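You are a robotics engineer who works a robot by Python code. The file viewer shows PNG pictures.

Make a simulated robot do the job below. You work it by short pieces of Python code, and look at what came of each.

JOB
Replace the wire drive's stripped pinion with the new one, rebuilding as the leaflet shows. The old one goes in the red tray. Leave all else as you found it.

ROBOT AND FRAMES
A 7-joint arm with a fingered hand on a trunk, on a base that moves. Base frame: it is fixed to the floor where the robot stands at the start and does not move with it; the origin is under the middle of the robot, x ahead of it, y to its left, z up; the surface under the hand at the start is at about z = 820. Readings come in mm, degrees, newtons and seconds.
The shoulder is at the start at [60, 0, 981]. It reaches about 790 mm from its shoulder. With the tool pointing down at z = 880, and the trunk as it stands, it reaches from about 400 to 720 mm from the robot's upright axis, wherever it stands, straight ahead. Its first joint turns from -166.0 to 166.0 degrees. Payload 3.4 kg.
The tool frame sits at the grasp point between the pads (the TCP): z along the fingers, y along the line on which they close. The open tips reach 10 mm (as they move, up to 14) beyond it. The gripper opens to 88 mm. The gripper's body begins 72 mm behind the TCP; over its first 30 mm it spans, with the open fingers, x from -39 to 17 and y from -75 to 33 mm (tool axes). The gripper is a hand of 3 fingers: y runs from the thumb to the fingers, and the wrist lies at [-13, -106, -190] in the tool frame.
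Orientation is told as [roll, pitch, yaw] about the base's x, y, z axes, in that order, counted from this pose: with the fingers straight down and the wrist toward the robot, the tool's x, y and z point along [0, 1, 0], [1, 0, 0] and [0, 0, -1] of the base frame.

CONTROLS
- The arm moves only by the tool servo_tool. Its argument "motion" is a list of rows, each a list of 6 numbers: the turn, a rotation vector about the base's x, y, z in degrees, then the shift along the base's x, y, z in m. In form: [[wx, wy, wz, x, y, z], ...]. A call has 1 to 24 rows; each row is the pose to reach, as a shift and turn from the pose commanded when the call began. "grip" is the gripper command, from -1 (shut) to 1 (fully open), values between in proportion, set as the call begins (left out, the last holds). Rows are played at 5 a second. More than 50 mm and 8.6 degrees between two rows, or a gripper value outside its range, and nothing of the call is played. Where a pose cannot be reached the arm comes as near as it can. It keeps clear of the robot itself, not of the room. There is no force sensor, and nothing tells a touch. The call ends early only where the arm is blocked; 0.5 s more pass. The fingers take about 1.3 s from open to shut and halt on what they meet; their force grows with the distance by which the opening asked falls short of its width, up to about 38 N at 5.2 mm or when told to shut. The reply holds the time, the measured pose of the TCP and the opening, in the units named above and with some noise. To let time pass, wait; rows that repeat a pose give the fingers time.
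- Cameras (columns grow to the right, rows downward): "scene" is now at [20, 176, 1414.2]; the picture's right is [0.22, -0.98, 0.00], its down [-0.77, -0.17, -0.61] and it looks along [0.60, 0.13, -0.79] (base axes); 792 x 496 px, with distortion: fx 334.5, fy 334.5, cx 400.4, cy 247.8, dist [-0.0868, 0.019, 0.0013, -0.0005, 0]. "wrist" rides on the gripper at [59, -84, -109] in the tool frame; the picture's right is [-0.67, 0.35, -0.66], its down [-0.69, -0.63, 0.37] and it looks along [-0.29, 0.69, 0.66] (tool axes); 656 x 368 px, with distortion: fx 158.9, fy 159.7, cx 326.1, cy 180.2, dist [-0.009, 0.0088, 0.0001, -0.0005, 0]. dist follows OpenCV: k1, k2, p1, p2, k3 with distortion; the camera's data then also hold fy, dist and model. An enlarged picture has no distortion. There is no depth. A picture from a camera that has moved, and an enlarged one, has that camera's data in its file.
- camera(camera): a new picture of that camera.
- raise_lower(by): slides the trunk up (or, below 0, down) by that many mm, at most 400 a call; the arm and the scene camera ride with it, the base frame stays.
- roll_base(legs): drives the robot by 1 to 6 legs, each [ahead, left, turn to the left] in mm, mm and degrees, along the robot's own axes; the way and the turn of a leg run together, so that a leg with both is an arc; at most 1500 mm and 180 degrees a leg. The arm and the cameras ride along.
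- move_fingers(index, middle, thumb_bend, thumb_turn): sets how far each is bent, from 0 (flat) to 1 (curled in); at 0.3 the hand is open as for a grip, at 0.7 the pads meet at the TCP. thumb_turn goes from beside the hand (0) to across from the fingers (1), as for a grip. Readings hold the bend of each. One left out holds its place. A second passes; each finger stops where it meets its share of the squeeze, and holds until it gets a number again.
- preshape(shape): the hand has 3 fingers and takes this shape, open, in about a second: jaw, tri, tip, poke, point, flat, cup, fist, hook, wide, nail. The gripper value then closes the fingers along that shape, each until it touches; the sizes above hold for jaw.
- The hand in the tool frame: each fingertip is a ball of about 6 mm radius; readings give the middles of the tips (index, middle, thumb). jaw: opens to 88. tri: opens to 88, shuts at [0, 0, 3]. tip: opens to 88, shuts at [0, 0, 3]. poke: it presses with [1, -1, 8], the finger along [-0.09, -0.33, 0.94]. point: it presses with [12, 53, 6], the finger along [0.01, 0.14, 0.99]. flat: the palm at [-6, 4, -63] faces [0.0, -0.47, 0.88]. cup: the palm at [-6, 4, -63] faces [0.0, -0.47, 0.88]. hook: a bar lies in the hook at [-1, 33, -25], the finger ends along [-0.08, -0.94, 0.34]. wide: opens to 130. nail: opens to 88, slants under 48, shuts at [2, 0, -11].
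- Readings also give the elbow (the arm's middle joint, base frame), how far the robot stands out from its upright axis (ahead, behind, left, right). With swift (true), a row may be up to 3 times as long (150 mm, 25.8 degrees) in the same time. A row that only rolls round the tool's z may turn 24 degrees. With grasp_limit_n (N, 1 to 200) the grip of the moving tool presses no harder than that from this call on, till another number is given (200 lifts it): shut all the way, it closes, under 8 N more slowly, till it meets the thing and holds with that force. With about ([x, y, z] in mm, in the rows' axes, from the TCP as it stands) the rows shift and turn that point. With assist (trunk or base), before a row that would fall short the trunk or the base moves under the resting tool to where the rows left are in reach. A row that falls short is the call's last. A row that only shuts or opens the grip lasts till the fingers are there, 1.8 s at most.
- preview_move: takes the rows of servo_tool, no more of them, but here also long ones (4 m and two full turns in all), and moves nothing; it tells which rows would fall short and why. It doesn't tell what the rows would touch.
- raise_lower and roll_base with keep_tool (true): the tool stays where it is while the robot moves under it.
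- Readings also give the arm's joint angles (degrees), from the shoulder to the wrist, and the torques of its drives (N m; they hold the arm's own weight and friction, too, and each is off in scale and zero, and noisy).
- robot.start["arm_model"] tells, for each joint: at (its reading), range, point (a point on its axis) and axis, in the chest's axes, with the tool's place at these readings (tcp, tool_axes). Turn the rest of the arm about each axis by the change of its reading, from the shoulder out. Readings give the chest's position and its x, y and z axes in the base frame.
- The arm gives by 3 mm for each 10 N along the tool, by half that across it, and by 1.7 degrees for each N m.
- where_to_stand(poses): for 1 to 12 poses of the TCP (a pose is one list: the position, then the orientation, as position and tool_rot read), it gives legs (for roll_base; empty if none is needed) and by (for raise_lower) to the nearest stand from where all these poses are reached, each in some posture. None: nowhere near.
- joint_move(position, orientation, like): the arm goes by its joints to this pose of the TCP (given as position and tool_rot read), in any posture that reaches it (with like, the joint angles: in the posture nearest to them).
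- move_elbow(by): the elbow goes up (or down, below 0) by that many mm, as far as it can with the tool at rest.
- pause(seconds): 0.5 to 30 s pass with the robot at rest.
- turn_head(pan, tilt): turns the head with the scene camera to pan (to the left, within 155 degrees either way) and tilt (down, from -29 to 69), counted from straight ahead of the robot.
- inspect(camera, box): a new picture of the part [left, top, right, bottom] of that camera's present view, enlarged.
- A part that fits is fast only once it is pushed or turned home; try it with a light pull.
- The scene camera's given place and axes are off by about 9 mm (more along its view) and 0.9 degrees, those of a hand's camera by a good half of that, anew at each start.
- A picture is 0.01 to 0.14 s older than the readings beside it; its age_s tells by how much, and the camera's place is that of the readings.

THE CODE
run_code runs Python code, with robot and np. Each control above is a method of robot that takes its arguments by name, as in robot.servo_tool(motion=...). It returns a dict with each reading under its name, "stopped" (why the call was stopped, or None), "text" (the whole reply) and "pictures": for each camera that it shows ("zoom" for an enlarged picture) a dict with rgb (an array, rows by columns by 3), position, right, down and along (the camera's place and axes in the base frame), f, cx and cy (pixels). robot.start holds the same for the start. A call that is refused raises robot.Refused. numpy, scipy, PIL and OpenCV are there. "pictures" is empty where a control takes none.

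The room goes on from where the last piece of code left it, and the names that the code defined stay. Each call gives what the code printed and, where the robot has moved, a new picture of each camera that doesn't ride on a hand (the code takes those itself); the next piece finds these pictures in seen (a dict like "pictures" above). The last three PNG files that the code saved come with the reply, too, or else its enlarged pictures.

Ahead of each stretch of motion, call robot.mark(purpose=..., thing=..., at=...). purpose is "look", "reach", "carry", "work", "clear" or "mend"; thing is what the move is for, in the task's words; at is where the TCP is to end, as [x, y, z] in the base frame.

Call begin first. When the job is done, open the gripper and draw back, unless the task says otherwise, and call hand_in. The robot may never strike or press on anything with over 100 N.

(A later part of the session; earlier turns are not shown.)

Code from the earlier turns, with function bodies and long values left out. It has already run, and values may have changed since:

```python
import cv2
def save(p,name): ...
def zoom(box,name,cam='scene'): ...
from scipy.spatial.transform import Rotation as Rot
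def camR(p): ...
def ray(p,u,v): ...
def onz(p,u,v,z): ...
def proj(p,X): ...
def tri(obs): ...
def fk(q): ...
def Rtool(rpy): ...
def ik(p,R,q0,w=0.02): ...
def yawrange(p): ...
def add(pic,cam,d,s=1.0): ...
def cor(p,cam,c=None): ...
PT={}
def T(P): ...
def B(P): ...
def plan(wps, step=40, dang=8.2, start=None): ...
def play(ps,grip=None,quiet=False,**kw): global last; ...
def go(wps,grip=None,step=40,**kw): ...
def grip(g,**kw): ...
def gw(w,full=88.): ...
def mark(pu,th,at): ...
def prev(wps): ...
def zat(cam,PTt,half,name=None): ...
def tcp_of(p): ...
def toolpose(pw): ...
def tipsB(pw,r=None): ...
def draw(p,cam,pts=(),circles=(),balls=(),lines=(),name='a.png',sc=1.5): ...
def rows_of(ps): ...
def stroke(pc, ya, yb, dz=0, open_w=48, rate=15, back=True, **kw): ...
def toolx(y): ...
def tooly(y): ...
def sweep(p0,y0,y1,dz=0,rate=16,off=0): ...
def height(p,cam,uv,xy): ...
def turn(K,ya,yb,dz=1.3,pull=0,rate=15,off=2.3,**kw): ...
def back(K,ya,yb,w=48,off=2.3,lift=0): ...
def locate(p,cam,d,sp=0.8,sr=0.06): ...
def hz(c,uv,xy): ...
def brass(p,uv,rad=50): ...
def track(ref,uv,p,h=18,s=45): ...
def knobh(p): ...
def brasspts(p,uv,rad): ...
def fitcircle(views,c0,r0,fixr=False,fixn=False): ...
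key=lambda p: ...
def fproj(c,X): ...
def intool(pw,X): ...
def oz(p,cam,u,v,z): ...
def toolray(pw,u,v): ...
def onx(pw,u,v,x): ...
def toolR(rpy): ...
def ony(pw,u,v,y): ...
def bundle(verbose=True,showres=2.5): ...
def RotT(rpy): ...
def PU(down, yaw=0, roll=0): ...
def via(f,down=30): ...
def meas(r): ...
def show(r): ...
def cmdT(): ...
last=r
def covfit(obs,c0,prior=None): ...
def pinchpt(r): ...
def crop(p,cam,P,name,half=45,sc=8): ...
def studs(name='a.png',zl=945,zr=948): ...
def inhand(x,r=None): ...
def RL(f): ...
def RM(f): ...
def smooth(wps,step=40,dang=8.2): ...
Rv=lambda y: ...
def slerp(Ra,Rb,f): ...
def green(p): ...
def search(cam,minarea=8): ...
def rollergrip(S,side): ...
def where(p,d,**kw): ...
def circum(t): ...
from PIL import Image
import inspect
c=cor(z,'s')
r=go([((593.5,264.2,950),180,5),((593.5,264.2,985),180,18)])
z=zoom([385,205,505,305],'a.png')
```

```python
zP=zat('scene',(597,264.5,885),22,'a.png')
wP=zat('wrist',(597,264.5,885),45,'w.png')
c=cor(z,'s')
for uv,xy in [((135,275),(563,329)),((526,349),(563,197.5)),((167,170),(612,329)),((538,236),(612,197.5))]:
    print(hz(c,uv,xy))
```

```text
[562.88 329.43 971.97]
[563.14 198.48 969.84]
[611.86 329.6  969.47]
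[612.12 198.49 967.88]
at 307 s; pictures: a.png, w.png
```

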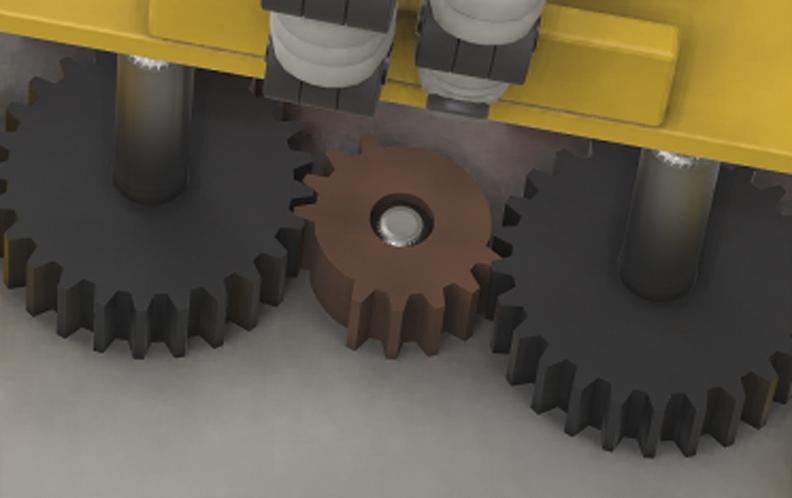

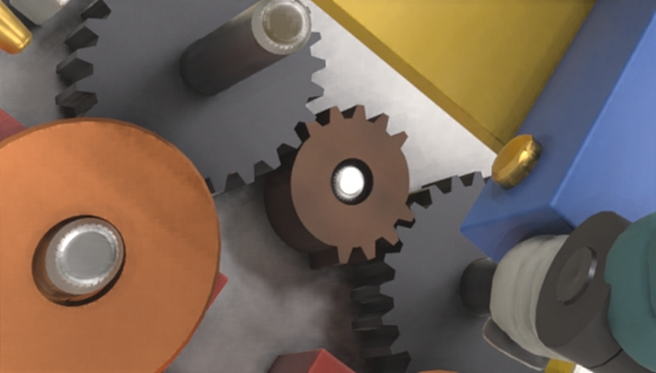

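```python
r=go([((598,245,1005),174,25),((640,100,1005),138,30),((672,-80,935),100,30),((680,-130,880),90,25),((680,-130,848),90,12)])
print(r['fingertips'],r['width'])
z=zat('scene',(680,-130,830),55,'a.png')
zat('wrist',(680,-130,830),85,'w.png')
```

```text
t313.8 pos [ 679.74 -130.7   847.8 ] | d [-0.26 -0.7  -0.2 ] drot [0.4 0.1 0.2] | w 58.1 q [17.4, 50.3, -34.4, 69.7, 49.9, 98.7, -145.2] stop None
[[5.2, 34.1, 3.1], [-9.1, 33.8, 3.1], [0.6, -36.3, 3.9]] 58.1
at 315 s; pictures: scene, a.png, w.png
```

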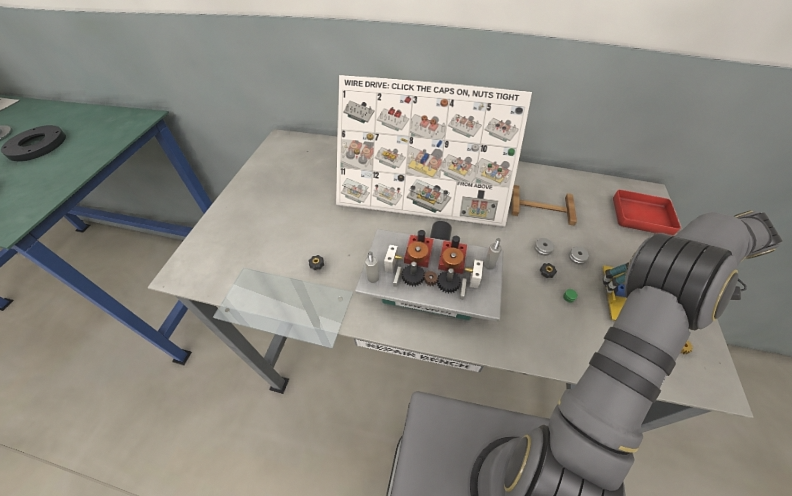

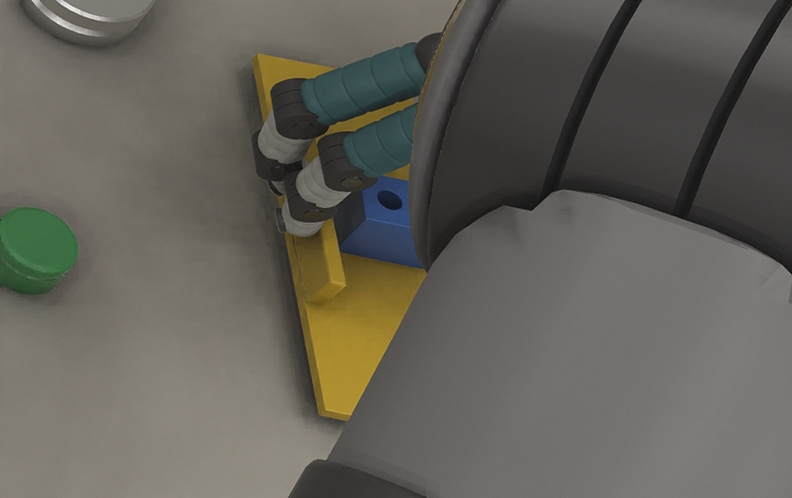

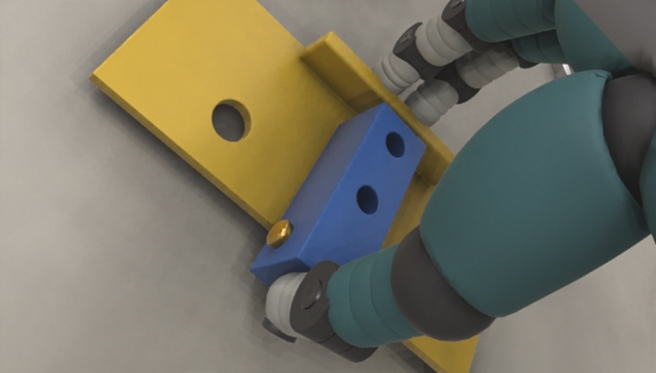

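```python
r=go([((680,-130,837.5),90,4)])
zat('wrist',(680,-130,830),85,'w0.jpg')
mark('clear','yellow plate with blue guide',(680,-130,837.5))
r=grip(gw(76))
PLATEPARK=(680,-130,837.5)
wplate=zat('wrist',(680,-130,830),85,'w.png')
zP=zat('scene',(597,264.5,885),22,'a.png')
zP2=zat('scene',(610,264.5,885),42,'b.png')
```

```text
t317.6 pos [ 680.66 -131.37  839.  ] | d [ 0.66 -1.37  1.5 ] drot [0.4 0.  0.2] | w 58.1 q [17.5, 51.1, -34.0, 70.0, 50.0, 97.8, -145.7] stop None
t319.9 pos [ 680.17 -129.62  837.9 ] | d [0.17 0.38 0.4 ] drot [0.4 0.1 0.2] | w 75.3 q [17.4, 51.1, -33.9, 70.1, 50.1, 97.6, -145.6] stop None
 tips [[5.5, 44.1, 2.6], [-8.9, 42.6, 3.1], [-0.3, -44.9, 3.0]] bend [0.36, 0.36, 0.36, 0.98]
at 320 s; pictures: scene, w.png, a.png, b.png
```

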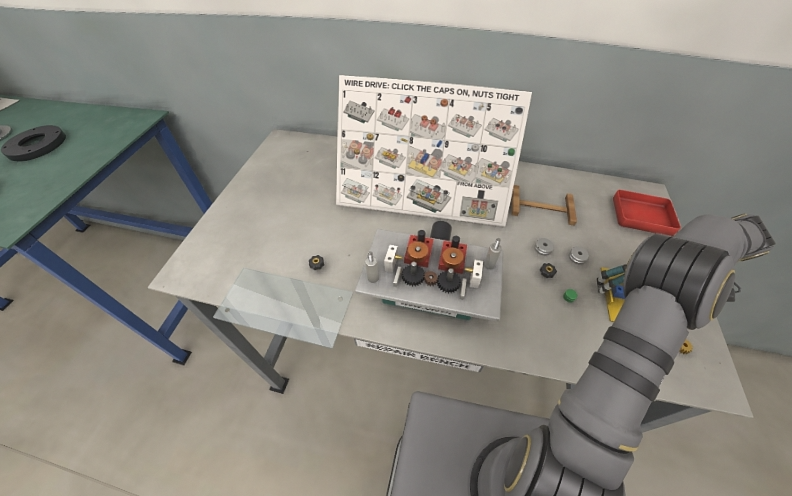

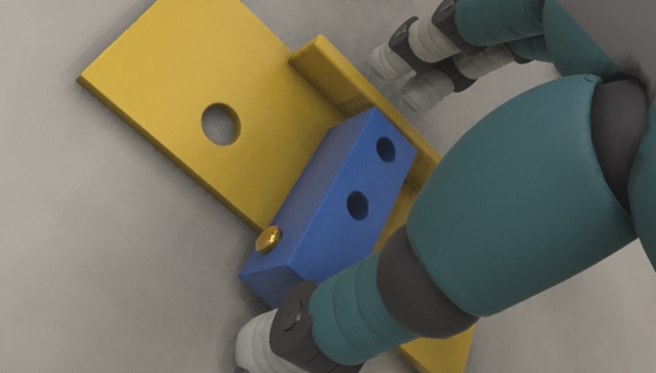

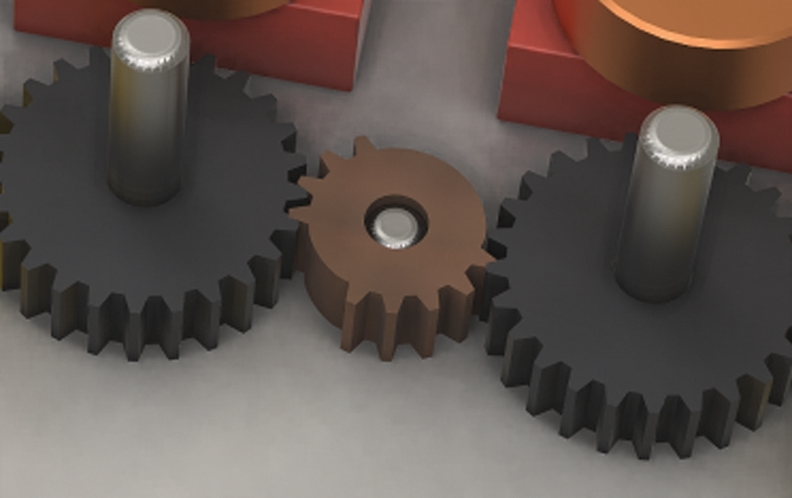

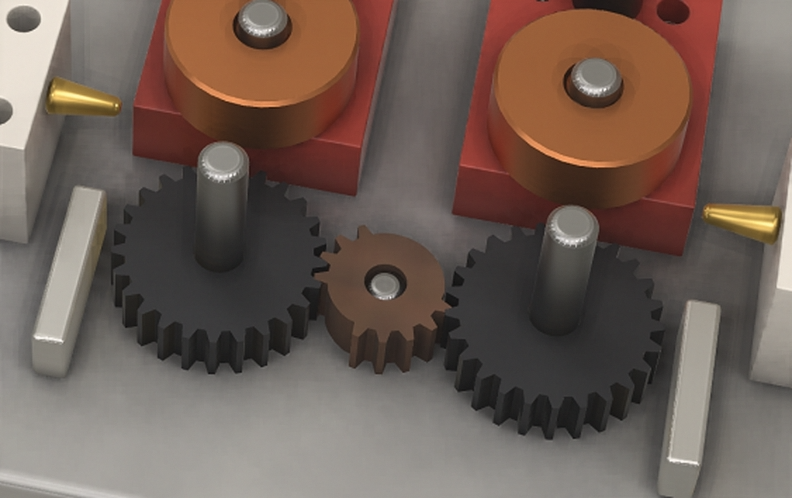

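```python
c=cor(zP,'s')
print('shL top',hz(c,(150,33),(597.2,298.6)),'shR top',hz(c,(681,131),(597.15,230.7)))
print('gear top',hz(c,(144,178),(597.2,298.6)),hz(c,(654,273),(597.15,230.7)))
print('pinion top',hz(c,(396,220),(597.2,264.65)),'pin',hz(c,(396,224),(597.2,264.65)))
Image.fromarray(cv2.resize(zP['rgb'][110:380,250:540],None,fx=4,fy=4,interpolation=cv2.INTER_CUBIC)).save('a.png')
Image.fromarray(cv2.resize(wP['rgb'][80:300,230:450],None,fx=4,fy=4,interpolation=cv2.INTER_CUBIC)).save('w.png')
print({k:np.round(T(v),1) for k,v in PT.items()})
```

```text
shL top [597.2  298.62 924.46] shR top [597.14 230.43 924.06]
gear top [597.21 298.53 891.18] [597.13 230.19 891.11]
pinion top [597.2  264.58 892.26] pin [597.21 264.52 891.31]
{'bl1': array([582.9, 264.6, 918.3]), 'bl2': array([601.8, 264.5, 918.3]), 'capL': array([596.2, 298.3, 930.4]), 'capR': array([596.2, 230.8, 930.4]), 'covBL': array([679.4, 393. , 939.3]), 'covFL': array([556.2, 392.2, 939.3]), 'covFR': array([555.4, 136.3, 939.3]), 'knobL': array([577.5, 372.5, 962.3]), 'knobR': array([657.1, 156.5, 962.3]), 'newp': array([ 587.1, -237.5,  831.6]), 'opinL': array([638.5, 298.3, 916.9]), 'opinR': array([638.1, 230.8, 916.9]), 'r1': array([870.9, 103. , 830.9]), 'r3': array([866.7, -36.8, 834.5]), 'r4': array([967.5, -53.9, 834.4]), 'r5': array([867.8, -53.7, 834. ]), 'tBR': array([1094.9, -335.3,  819.5]), 'wh1': array([605.1, 182.7, 914.5]), 'wh2': array([629. , 182.5, 914.6]), 'wl1': array([605.5, 346.4, 914.5]), 'wl2': array([629.5, 346.3, 914.5]), 'yelFL': array([562.8, 330.6, 899. ]), 'yelFR': array([562.4, 197.5, 899. ]), 'covBR': array([678.7, 136. , 939.3]), 'studL': array([576.3, 371.4, 962.4]), 'studR': array([654.7, 157.3, 962.4]), 'pkR': array([703.4,  24. , 842.4]), 'shL': array([597.2, 298.6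, 924.1]), 'shR': array([597.2, 230.7, 924.1]), 'bl1x': array([583.4, 264.6, 918.2]), 'bl2x': array([602.5, 264.7, 918.2])}
at 320 s; pictures: a.png, w.png
```

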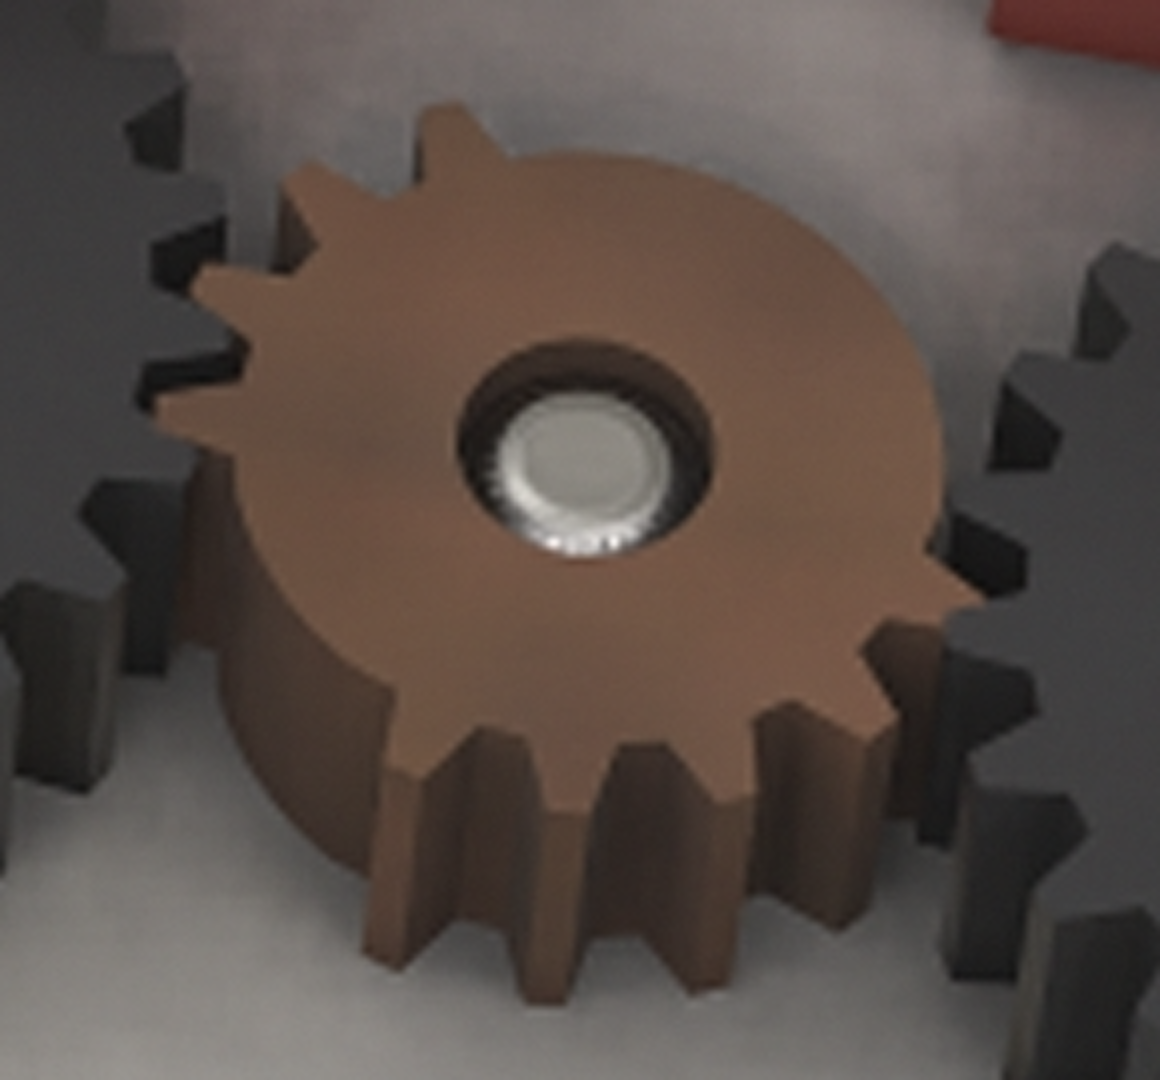

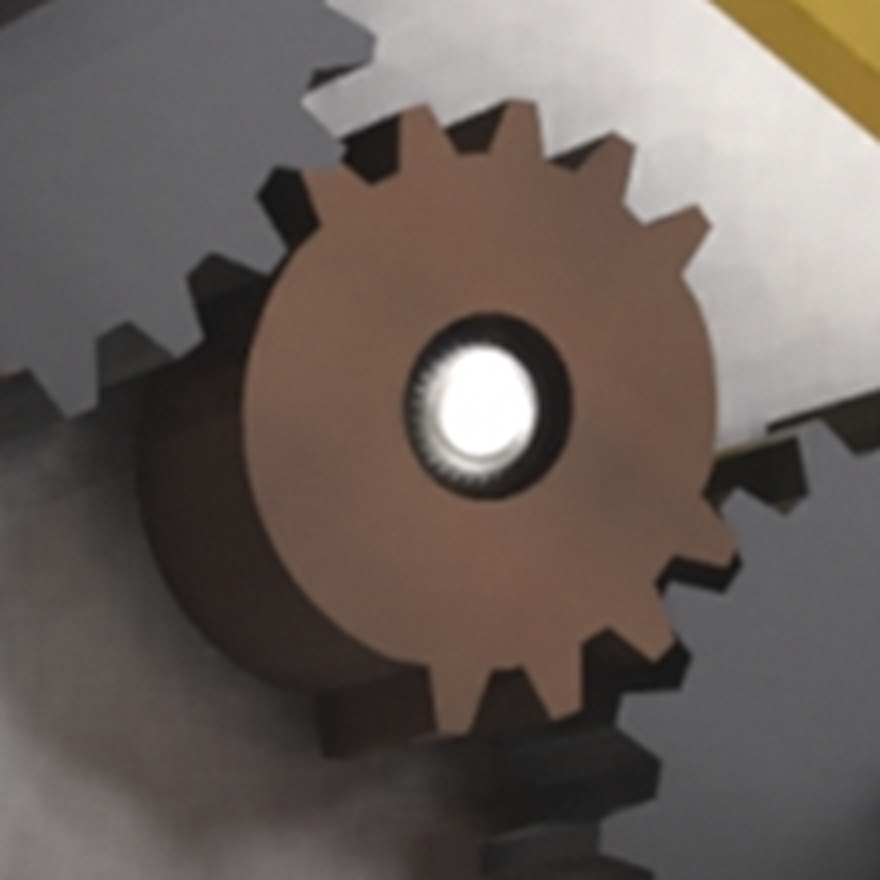

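```python
def ortho(c,rgb,cen,half,z,sc=12,grid=True):
    # top view: up=+a, left=+b
    ha,hb=(half if hasattr(half,'__len__') else (half,half))
    a=cen[0]+ha-(np.arange(int(2*ha*sc))+.5)/sc; b=cen[1]+hb-(np.arange(int(2*hb*sc))+.5)/sc
    A,Bb=np.meshgrid(a,b,indexing='ij');X=np.c_[A.ravel(),Bb.ravel(),np.full(A.size,z)]
    uv=fproj(c,B(X)).astype(np.float32).reshape(A.shape+(2,))
    im=cv2.remap(rgb,uv[...,0],uv[...,1],cv2.INTER_CUBIC)
    f=lambda P:(int(round(((cen[1]+hb-P[1])*sc-.5)*16)),int(round(((cen[0]+ha-P[0])*sc-.5)*16)))
    return im,f
def gearpoly(cx,cy,N,ra,rf,ph,tw=0.9,rw=2.6):
    P=[]
    for k in range(N):
        t=np.radians(ph+360*k/N);e=np.array([np.cos(t),np.sin(t)]);n=np.array([-e[1],e[0]])
        for r_,w in ((rf,-rw/2),(ra,-tw/2),(ra,tw/2),(rf,rw/2)):P.append(np.array([cx,cy])+e*r_+n*w)
    return np.array(P)
c=cor(zP2,'s')
im,f=ortho(c,zP2['rgb'],(597.2,264.6),(30,62),891.5,sc=12)
im=np.clip((im/255.)**0.6*255,0,255).astype(np.uint8)
for P,rr in (((597.2,298.6),(23.2,20)),((597.15,230.6),(23.2,20)),((597.2,264.6),(13.5,10.5,3.9))):
    for q in rr: cv2.circle(im,f(P),int(q*12*16),(0,255,255),1,cv2.LINE_AA,4)
Image.fromarray(im).save('a.png')
c=cor(zP,'s')
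u=lambda x,y:(250+(x+.5)/4-.5,110+(y+.5)/4-.5)
P=oz(zP,'s',*u(565,812),892);print(P,hz(c,u(547,1004),P[:2]))
P=oz(zP,'s',*u(990,797),891);print(P,hz(c,u(975,978),P[:2]))
for q in [(458,447),(716,447),(587,338),(587,558),(490,480),(675,480)]:print(oz(zP,'s',*u(*q),892))
```

```text
[583.01 262.87 892.  ] [583.03 262.68 880.16]
[587.24 249.46 891.  ] [587.24 249.02 879.93]
[596.24 268.67 892.  ]
[598.1  260.35 892.  ]
[601.43 265.22 892.  ]
[592.87 263.79 892.  ]
[595.19 267.42 892.  ]
[596.52 261.46 892.  ]
at 320 s; pictures: a.png
```

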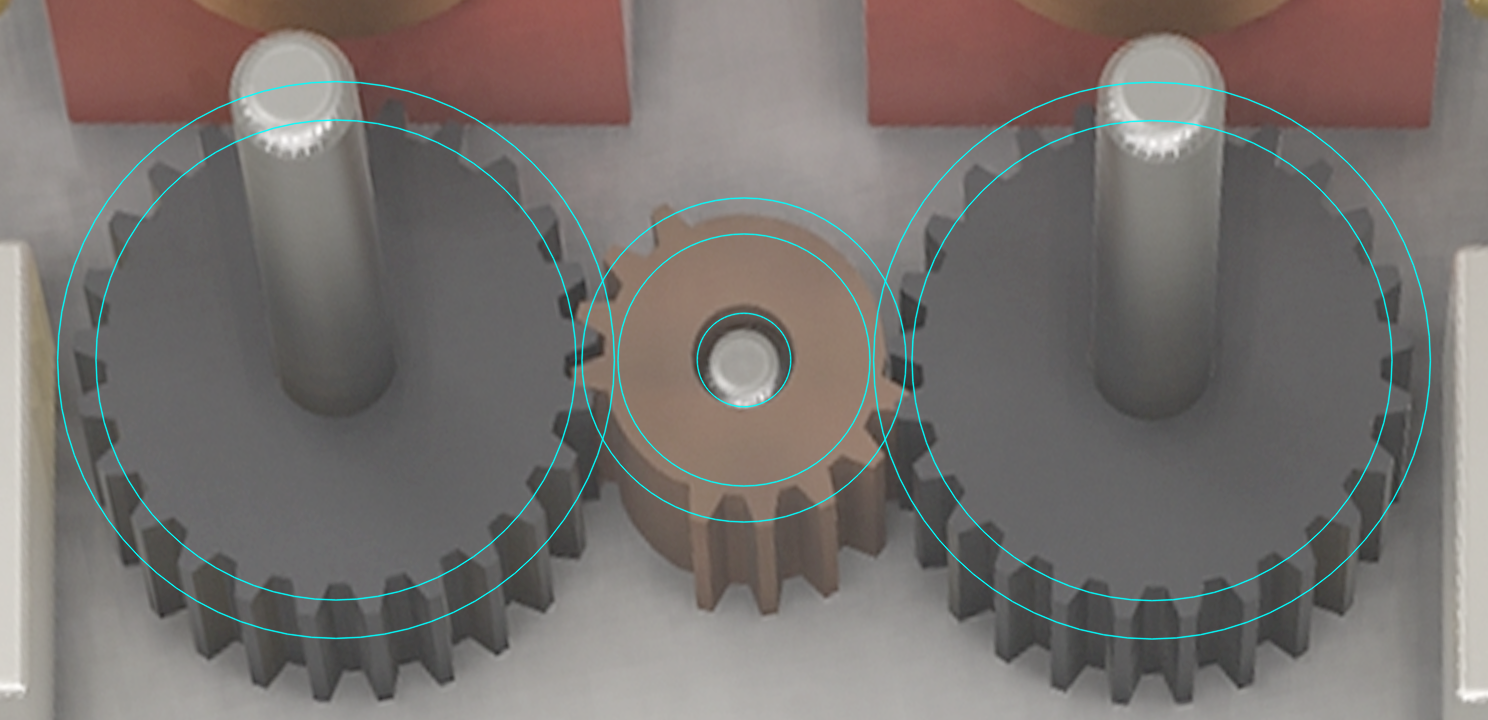

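```python
zt=zoom([595,175,700,245],'a.png')
for y,dn in ((-20,0),(-20,10),(-20,20),(0,10),(20,10)):
    R=Rot.from_euler('z',y,degrees=True)*Rot.from_euler('y',-dn,degrees=True)
    print(y,dn)
    prev([((680,-130,900),90),((597,264,960),180),((597,264,890),180),((597,264,990),180),((750,30,990),90),((900,-180,900),R),((925,-205,834),R)])
```

```text
-20 0
would fall short: row 7 (row 7: the arm is stretched; short by 30.0 mm and 0.0 degrees; no clear posture reaches the last pose from here; it does with the base 100.0 mm ahead and 0.0 to the left; it does with the tool turned by [-15.0, -26.0, 0.0] degrees about the base axes; with assist the robot looks for a place from which the rows are in reach)
fingertips at the last pose, as now bent (base frame): [[922.0, -368.0, 831.0], [914.0, -380.0, 831.0], [842.0, -329.0, 831.0]]
-20 10
every row is in reach
fingertips at the last pose, as now bent (base frame): [[922.0, -368.0, 839.0], [914.0, -380.0, 839.0], [843.0, -330.0, 823.0]]
-20 20
every row is in reach
fingertips at the last pose, as now bent (base frame): [[921.0, -367.0, 846.0], [913.0, -379.0, 846.0], [845.0, -331.0, 815.0]]
0 10
every row is in reach
fingertips at the last pose, as now bent (base frame): [[925.0, -353.0, 839.0], [922.0, -367.0, 839.0], [838.0, -344.0, 823.0]]
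20 10
would fall short: row 6, 7 (row 6: the arm is stretched; short by 22.0 mm and 5.0 degrees; no clear posture reaches the last pose from here; it does with the base 100.0 mm ahead and 0.0 to the left; it does with the tool turned by [-16.0, -25.0, -4.0] degrees about the base axes; with assist the robot looks for a place from which the rows are in reach)
fingertips at the last pose, as now bent (base frame): [[923.0, -338.0, 839.0], [925.0, -352.0, 839.0], [838.0, -359.0, 823.0]]
at 320 s; pictures: scene, a.png
```

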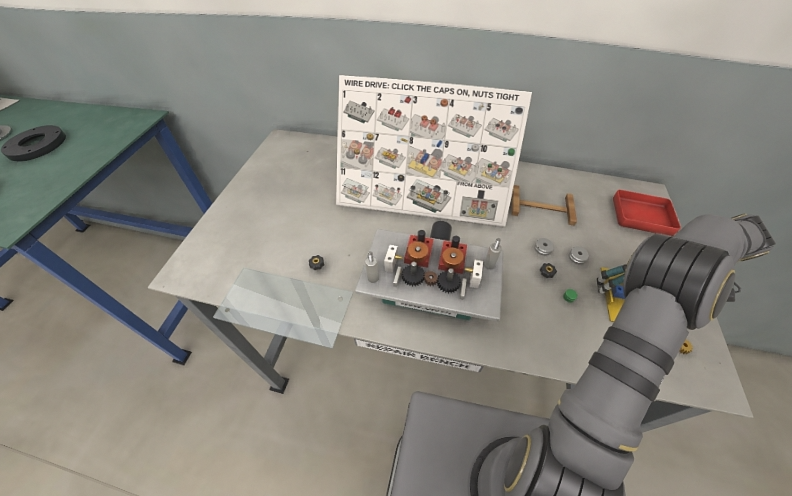

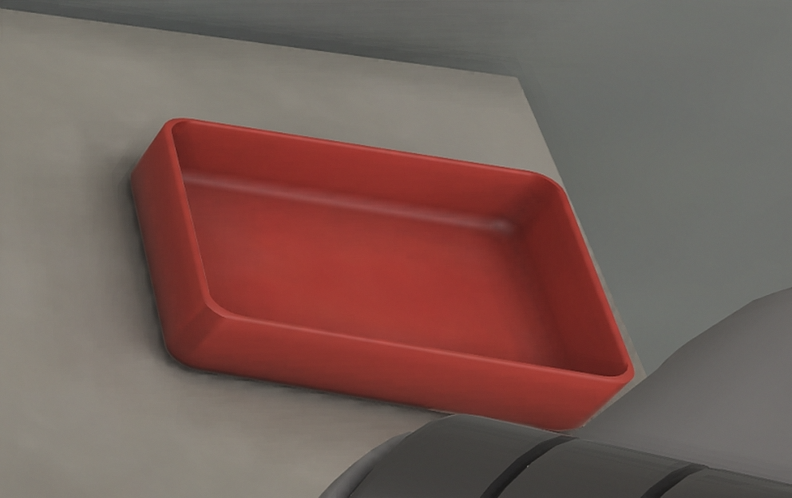

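```python
for uv in [(165,118),(562,178),(640,382),(207,316)]: print('rim',oz(zt,'s',*uv,851))
for uv in [(126,182),(172,366),(578,432)]: print('bot',oz(zt,'s',*uv,819.5))
for P,y,dn in (((945,-215,836),-20,15),((945,-215,836),-20,20),((940,-205,836),-15,15),((940,-205,836),-10,15),((935,-200,836),-15,12),((940,-205,836),10,20)):
    R=Rot.from_euler('z',y,degrees=True)*Rot.from_euler('y',-dn,degrees=True)
    print(P,y,dn)
    prev([((680,-130,900),90),((597,264,960),180),((597,264,890),180),((597,264,990),180),((750,30,990),90),((P[0]-10,P[1],890),R),(P,R)])
```

```text
rim [ 995.05 -167.01  851.  ]
rim [ 991.42 -305.16  851.  ]
rim [ 886.25 -301.38  851.  ]
rim [ 887.42 -162.2   851.  ]
bot [ 993.28 -167.83  819.5 ]
bot [ 893.25 -167.21  819.5 ]
bot [ 890.71 -302.48  819.5 ]
(945, -215, 836) -20 15
every row is in reach
fingertips at the last pose, as now bent (base frame): [[939.0, -381.0, 845.0], [932.0, -393.0, 844.0], [862.0, -343.0, 821.0]]
(945, -215, 836) -20 20
every row is in reach
fingertips at the last pose, as now bent (base frame): [[939.0, -380.0, 848.0], [931.0, -392.0, 848.0], [863.0, -344.0, 817.0]]
(940, -205, 836) -15 15
every row is in reach
fingertips at the last pose, as now bent (base frame): [[937.0, -367.0, 845.0], [931.0, -379.0, 844.0], [857.0, -336.0, 821.0]]
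(940, -205, 836) -10 15
every row is in reach
fingertips at the last pose, as now bent (base frame): [[938.0, -363.0, 845.0], [933.0, -376.0, 844.0], [856.0, -339.0, 821.0]]
(935, -200, 836) -15 12
every row is in reach
fingertips at the last pose, as now bent (base frame): [[934.0, -361.0, 842.0], [927.0, -373.0, 842.0], [852.0, -330.0, 823.0]]
(940, -205, 836) 10 20
would fall short: row 7 (row 7: the arm is stretched; short by 53.0 mm and 0.0 degrees; no clear posture reaches the last pose from here; it does with the base 100.0 mm ahead and 0.0 to the left; it does with the tool turned by [-20.0, -22.0, -7.0] degrees about the base axes; with assist the robot looks for a place from which the rows are in reach)
fingertips at the last pose, as now bent (base frame): [[938.0, -348.0, 848.0], [937.0, -362.0, 848.0], [855.0, -354.0, 817.0]]
at 320 s; pictures: scene
```

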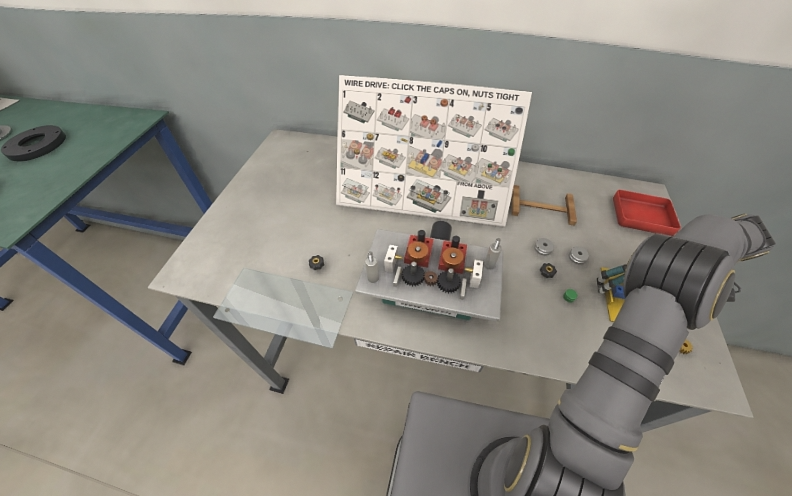

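```python
mark('clear','yellow plate with blue guide',(678,-125,880))
go([((679,-128,880),90,22)],quiet=True)
mark('reach','old pinion',(595.5,264,890.5))
r=go([((650,20,975),125,38),((610,190,990),165,38),((595.5,260,965),180,30),((595.5,264,930),180,18),((595.5,264,912),180,9)],grip=gw(37))
print(r['fingertips'])
w=zat('wrist',(600,264.5,895),70,'w.png')
z=zat('scene',(597,264.5,900),30,'a.png')
```

```text
t325.2 pos [596.19 263.81 911.5 ] | d [ 0.69 -0.19 -0.5 ] drot [-0.   0.3  0.3] | w 36.0 q [-36.3, 30.0, -13.3, 83.5, 20.5, 102.3, -159.5] stop None
[[5.3, 23.8, 4.1], [-8.3, 24.5, 4.5], [-0.1, -25.1, 3.0]]
at 325 s; pictures: scene, w.png, a.png
```

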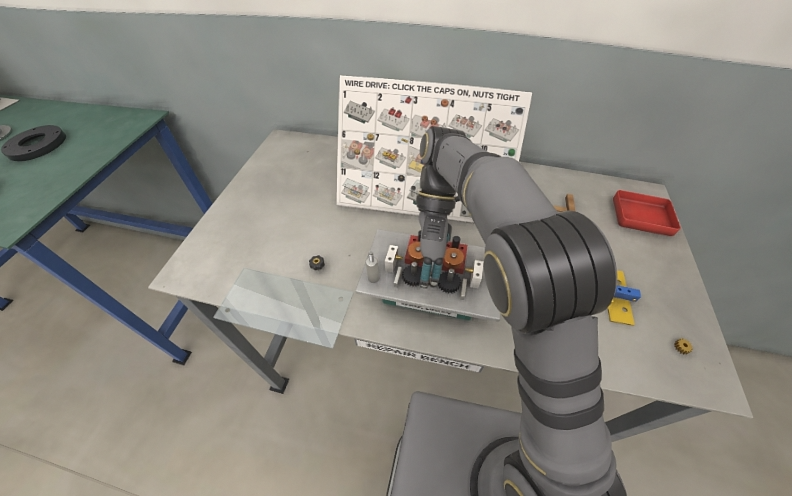

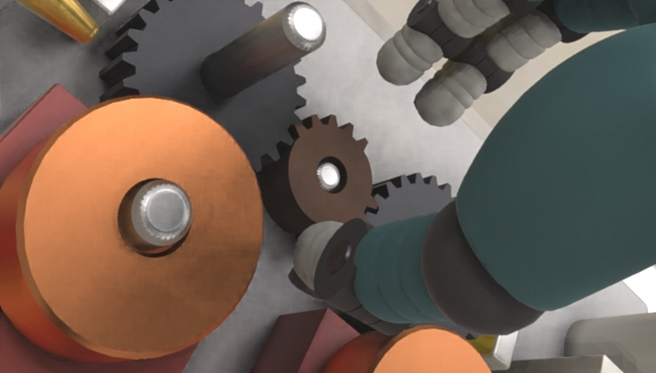

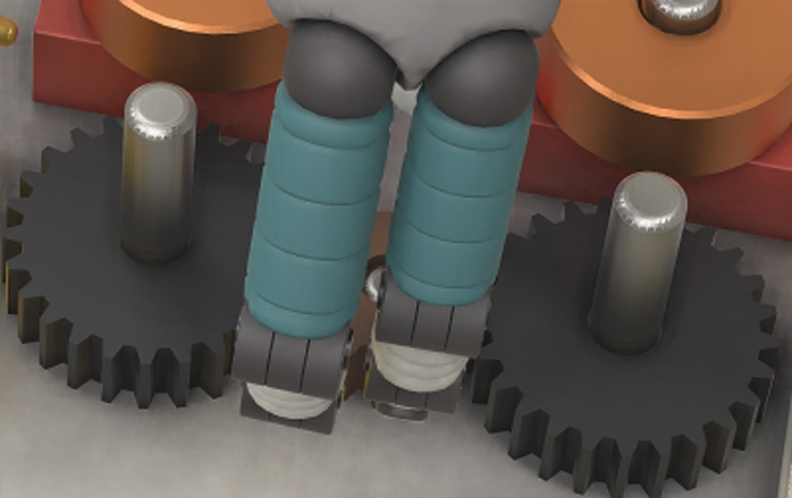

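```python
PT['pin']=B(np.array([597.2,264.55,891.3]))
t,c=where(w,{'shR':(304,22),'opinR':(165,208),'pin':(329,175)})
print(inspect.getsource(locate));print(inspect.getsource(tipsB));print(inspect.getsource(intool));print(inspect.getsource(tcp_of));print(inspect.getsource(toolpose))
print(T(tipsB(r)))
# red block inner corners
for uv in [(326,308),(281,314)]: print([np.round(T(onz(c,*uv,zz)),1) for zz in (893,897)])
zn=zat('scene',(587.3,-237.4,828),11,'a.png')
zpl=zat('scene',(680,-130,830),45,'b.png')
```

```text
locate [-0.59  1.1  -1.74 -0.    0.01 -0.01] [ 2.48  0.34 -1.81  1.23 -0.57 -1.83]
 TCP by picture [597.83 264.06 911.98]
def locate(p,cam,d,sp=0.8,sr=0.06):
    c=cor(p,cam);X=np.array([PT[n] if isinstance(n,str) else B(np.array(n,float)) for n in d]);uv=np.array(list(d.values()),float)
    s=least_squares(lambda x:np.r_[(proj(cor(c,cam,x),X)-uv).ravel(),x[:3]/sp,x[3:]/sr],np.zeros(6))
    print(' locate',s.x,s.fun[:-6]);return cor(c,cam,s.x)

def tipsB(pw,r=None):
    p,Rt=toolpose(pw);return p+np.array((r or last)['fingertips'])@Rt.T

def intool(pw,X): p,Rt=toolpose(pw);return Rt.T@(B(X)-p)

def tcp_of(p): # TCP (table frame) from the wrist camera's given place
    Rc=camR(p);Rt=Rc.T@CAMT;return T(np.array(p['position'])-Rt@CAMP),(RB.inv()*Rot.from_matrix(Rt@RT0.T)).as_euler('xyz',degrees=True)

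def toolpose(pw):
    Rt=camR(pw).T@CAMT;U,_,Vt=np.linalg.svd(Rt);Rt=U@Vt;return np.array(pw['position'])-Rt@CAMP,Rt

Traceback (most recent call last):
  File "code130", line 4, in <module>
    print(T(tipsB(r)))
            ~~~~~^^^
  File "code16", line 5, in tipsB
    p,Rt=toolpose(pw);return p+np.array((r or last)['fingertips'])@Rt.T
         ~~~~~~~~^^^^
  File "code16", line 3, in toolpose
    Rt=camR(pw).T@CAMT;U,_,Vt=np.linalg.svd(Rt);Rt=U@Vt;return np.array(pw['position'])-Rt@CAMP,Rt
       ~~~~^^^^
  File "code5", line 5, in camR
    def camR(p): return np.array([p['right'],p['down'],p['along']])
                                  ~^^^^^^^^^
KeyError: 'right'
at 325 s; pictures: none, as the robot has not moved
```

```python
print(T(tipsB(w)))
for uv in [(326,308),(281,314)]: print([np.round(T(onz(c,*uv,zz)),1) for zz in (893,897)])
for i in range(3):
    w=zat('wrist',(600,264.5,895),70,'w.jpg');print(tcp_of(w))
zn=zat('scene',(587.3,-237.4,828),11,'a.png')
zpl=zat('scene',(680,-130,830),45,'b.png')
```

```text
[[571.94 258.75 907.61]
 [571.16 272.34 907.21]
 [620.81 264.42 908.56]]
[array([622.8, 278. , 893. ]), array([624.6, 275.7, 897. ])]
[array([629.6, 269.3, 893. ]), array([631.2, 267.2, 897. ])]
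(array([595.73, 264.18, 911.62]), array([   0.  ,   -0.17, -179.68]))
(array([595.73, 264.18, 911.62]), array([   0.  ,   -0.17, -179.68]))
(array([595.73, 264.18, 911.62]), array([   0.  ,   -0.17, -179.68]))
at 325 s; pictures: a.png, b.png
```

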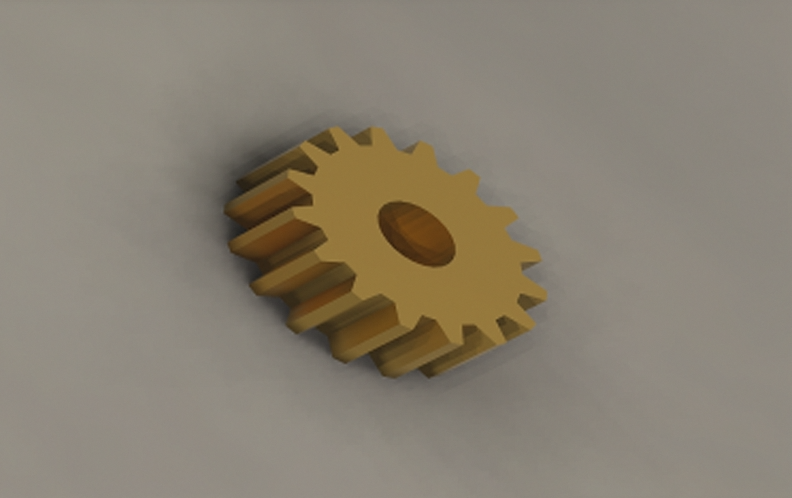

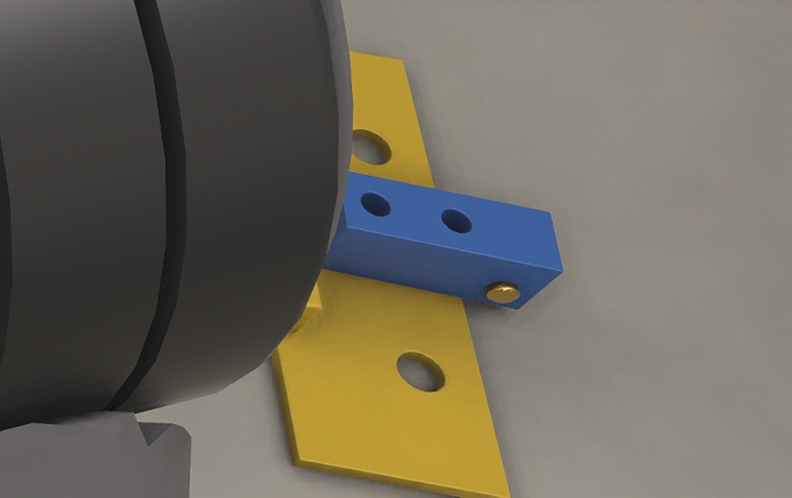

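```python
r=go([((595.2,264,891),180,7)])
r=grip(-1,grasp_limit_n=8)
w=zat('wrist',(597,264.5,888),55,'w.png');print(tcp_of(w))
z=zat('scene',(597,264.5,890),30,'a.png')
```

```text
t326.6 pos [595.79 263.14 891.7 ] | d [ 0.59 -0.86  0.7 ] drot [-0.   0.3  0.4] | w 36.0 q [-36.0, 31.1, -12.8, 85.6, 20.4, 99.2, -160.5] stop None
t328.1 pos [596.17 262.7  891.4 ] | d [ 0.97 -1.3   0.4 ] drot [-0.   0.3  0.3] | w 17.7 q [-35.9, 31.2, -12.8, 85.5, 20.4, 99.2, -160.5] stop None
 tips [[5.5, 13.5, 4.4], [-9.9, 13.7, 3.7], [-0.3, -17.8, 1.7]] bend [0.62, 0.62, 0.6, 1.0]
(array([596.95, 263.35, 890.83]), array([   0.1 ,   -0.24, -179.71]))
at 328 s; pictures: scene, w.png, a.png
```

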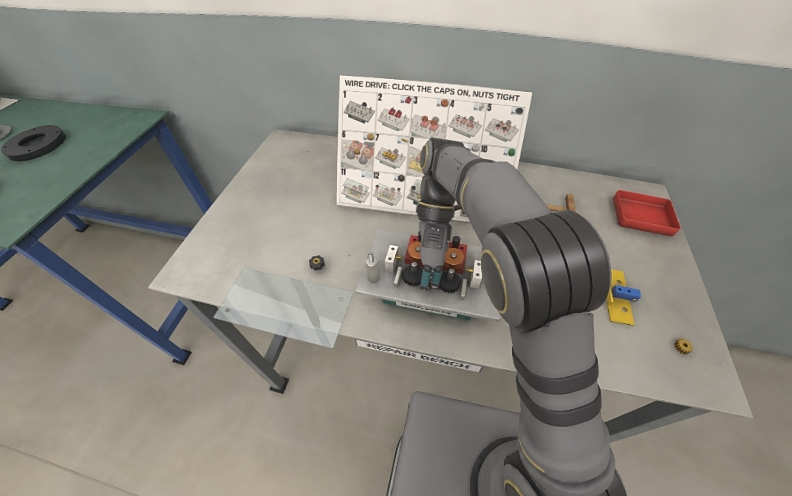

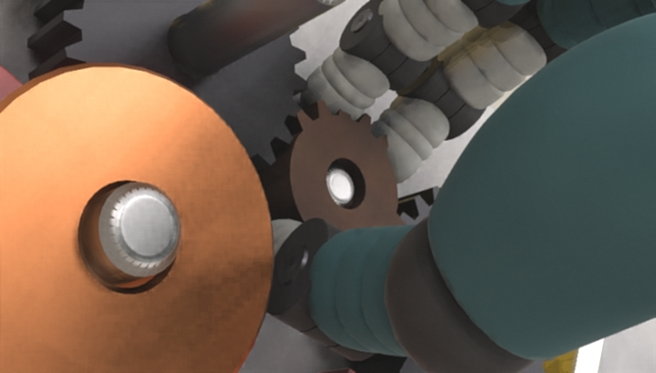

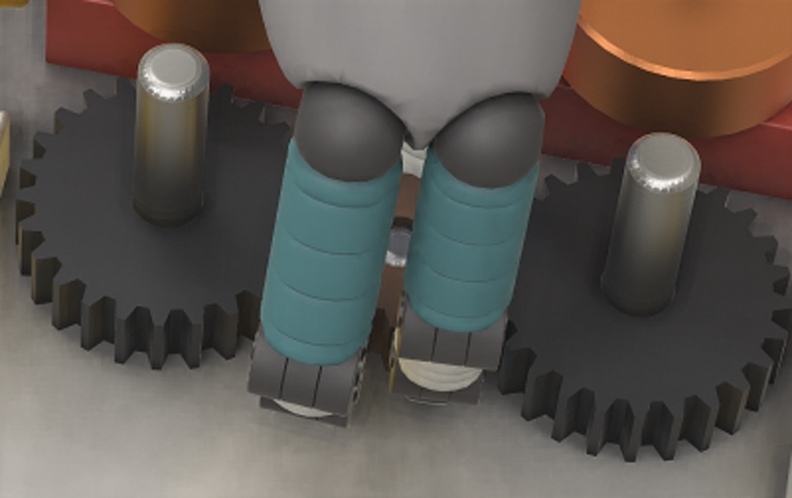

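```python
mark('carry','old pinion',(950,-205,837))
r=go([((595.2,264,907),180,4),((595.2,264,945),180,14)])
print(r['fingertips'])
w=zat('wrist',(597,264.5,925),70,'w.png');print(tcp_of(w))
zE=zat('scene',(597,264.5,890),30,'a.png')
Rtray=Rot.from_euler('z',-15,degrees=True)*Rot.from_euler('y',-15,degrees=True)
prev([((605,240,990),172),((690,90,995),110),((860,-110,940),10),((945,-200,885),Rtray),((950,-205,837),Rtray)])
```

```text
t330.1 pos [596.81 261.89 943.3 ] | d [ 1.61 -2.11 -1.7 ] drot [-0.   0.3  0.3] | w 19.0 q [-35.2, 27.9, -12.2, 80.3, 19.9, 107.1, -157.7] stop None
[[5.0, 13.6, 2.7], [-8.7, 13.6, 2.6], [-0.3, -17.8, 1.7]]
(array([597.61, 262.78, 943.83]), array([   0.03,   -0.26, -179.79]))
every row is in reach
fingertips at the last pose, as now bent (base frame): [[921.0, -356.0, 838.0], [915.0, -369.0, 838.0], [890.0, -348.0, 830.0]]
at 330 s; pictures: scene, w.png, a.png
```

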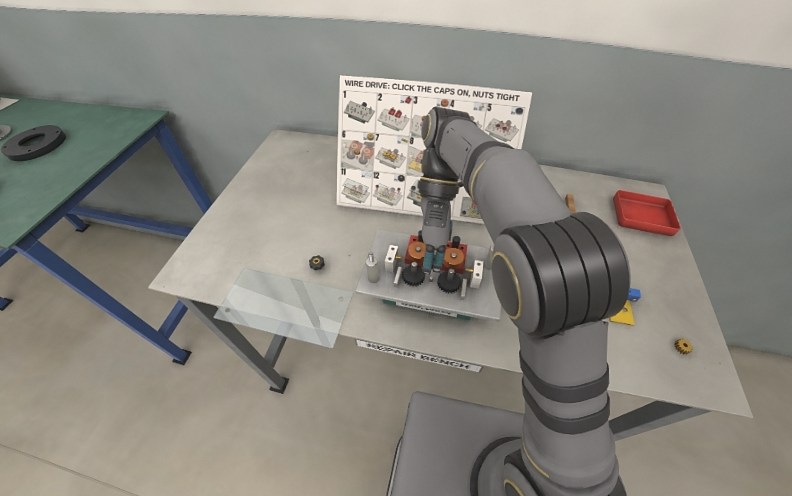

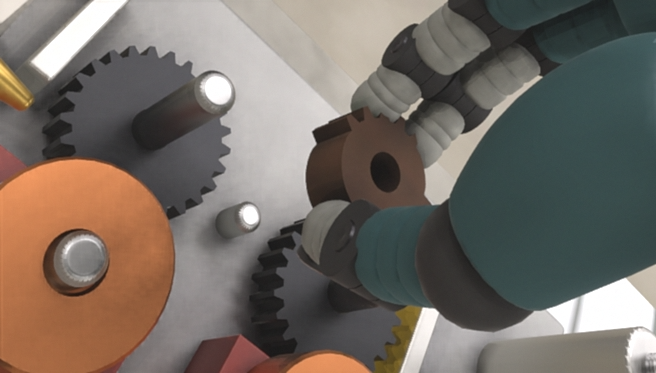

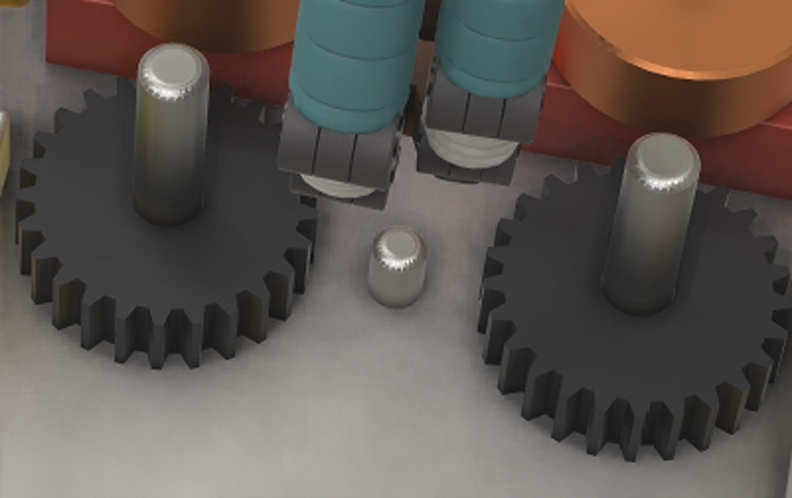

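```python
r=go([((600,250,985),175,35),((690,90,995),110),((860,-110,945),15),((940,-198,890),Rtray,30),((948,-204,855),Rtray,15)])
print(r['fingertips'])
w=zat('wrist',(948,-204,835),90,'w.png');print(tcp_of(w))
z=zat('scene',(945,-220,840),45,'a.png')
```

```text
t338.0 pos [ 947.12 -206.63  852.6 ] | d [-0.88 -2.63 -2.4 ] drot [-0.41 -0.41  0.02] | w 17.8 q [12.4, 71.7, -43.5, 38.3, 75.0, 34.1, -43.4] stop None
[[6.2, 14.2, 2.9], [-8.9, 13.8, 4.6], [-0.6, -16.6, 3.2]]
(array([ 948.4 , -206.32,  852.67]), array([ -0.31, -15.22, -14.81]))
at 338 s; pictures: scene, w.png, a.png
```

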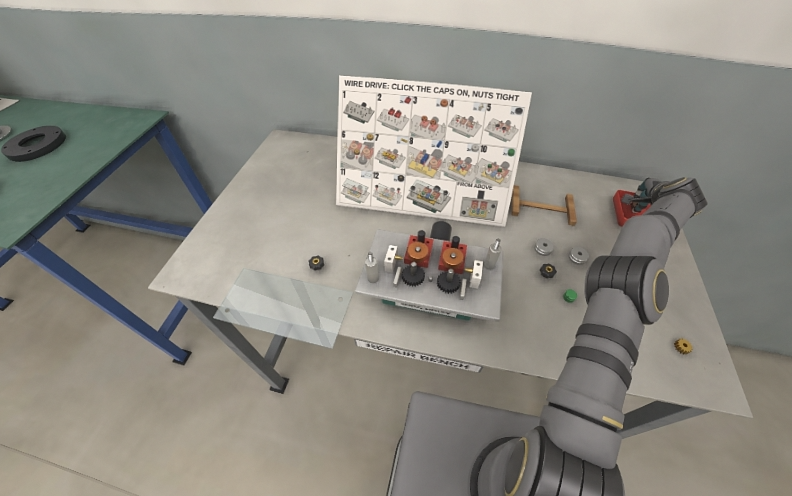

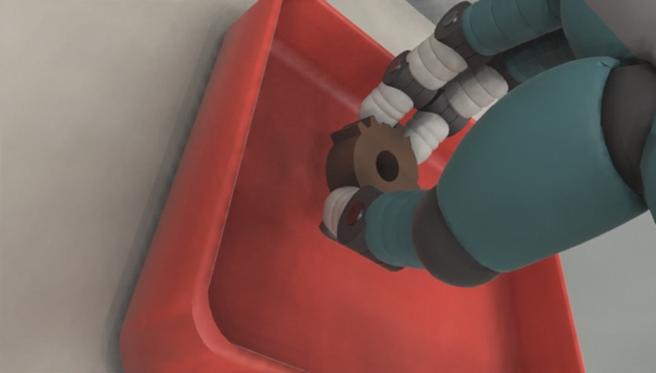

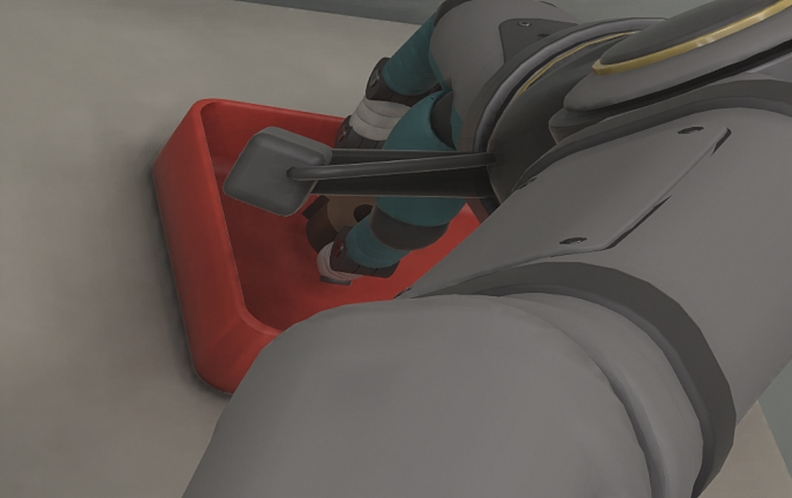

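```python
r=go([((950,-204,841),Rtray,7)])
mark('clear','old pinion',(950,-204,841))
r=grip(gw(37))
w=zat('wrist',(948,-204,835),90,'w.png')
zE=zat('scene',(597,264.5,890),30,'t.jpg')
zn=zat('scene',(587.3,-237.4,828),11,'t.jpg')
c=cor(zn,'s')
im,f=ortho(c,zn['rgb'],(587.1,-237.5),(20,20),831.5,sc=20)
Image.fromarray(im).save('a.png')
c=cor(zE,'s')
im,f=ortho(c,zE['rgb'],(597.2,264.6),(26,58),892,sc=13)
im=np.clip((im/255.)**0.55*255,0,255).astype(np.uint8)
for cen,ph in (((597.2,298.6),0),((597.15,230.6),0)):
    P=gearpoly(*cen,24,21.6,18.8,ph,1.3,2.9);cv2.polylines(im,[np.array([f(p) for p in P])],True,(0,255,255),1,cv2.LINE_AA,4)
Image.fromarray(im).save('b.png')
```

```text
t339.1 pos [ 950.72 -203.82  839.6 ] | d [ 0.72  0.18 -1.4 ] drot [-0.41 -0.41  0.02] | w 17.8 q [12.8, 73.6, -42.9, 36.8, 75.0, 33.1, -43.1] stop None
t340.6 pos [ 950.47 -204.77  840.5 ] | d [ 0.47 -0.77 -0.5 ] drot [-0.41 -0.41  0.02] | w 37.2 q [12.8, 73.5, -43.0, 36.7, 74.9, 33.2, -42.9] stop None
 tips [[5.8, 23.9, 4.0], [-10.5, 24.2, 3.1], [0.2, -26.0, 2.3]] bend [0.53, 0.53, 0.53, 1.0]
at 341 s; pictures: scene, w.png, a.png, b.png
```

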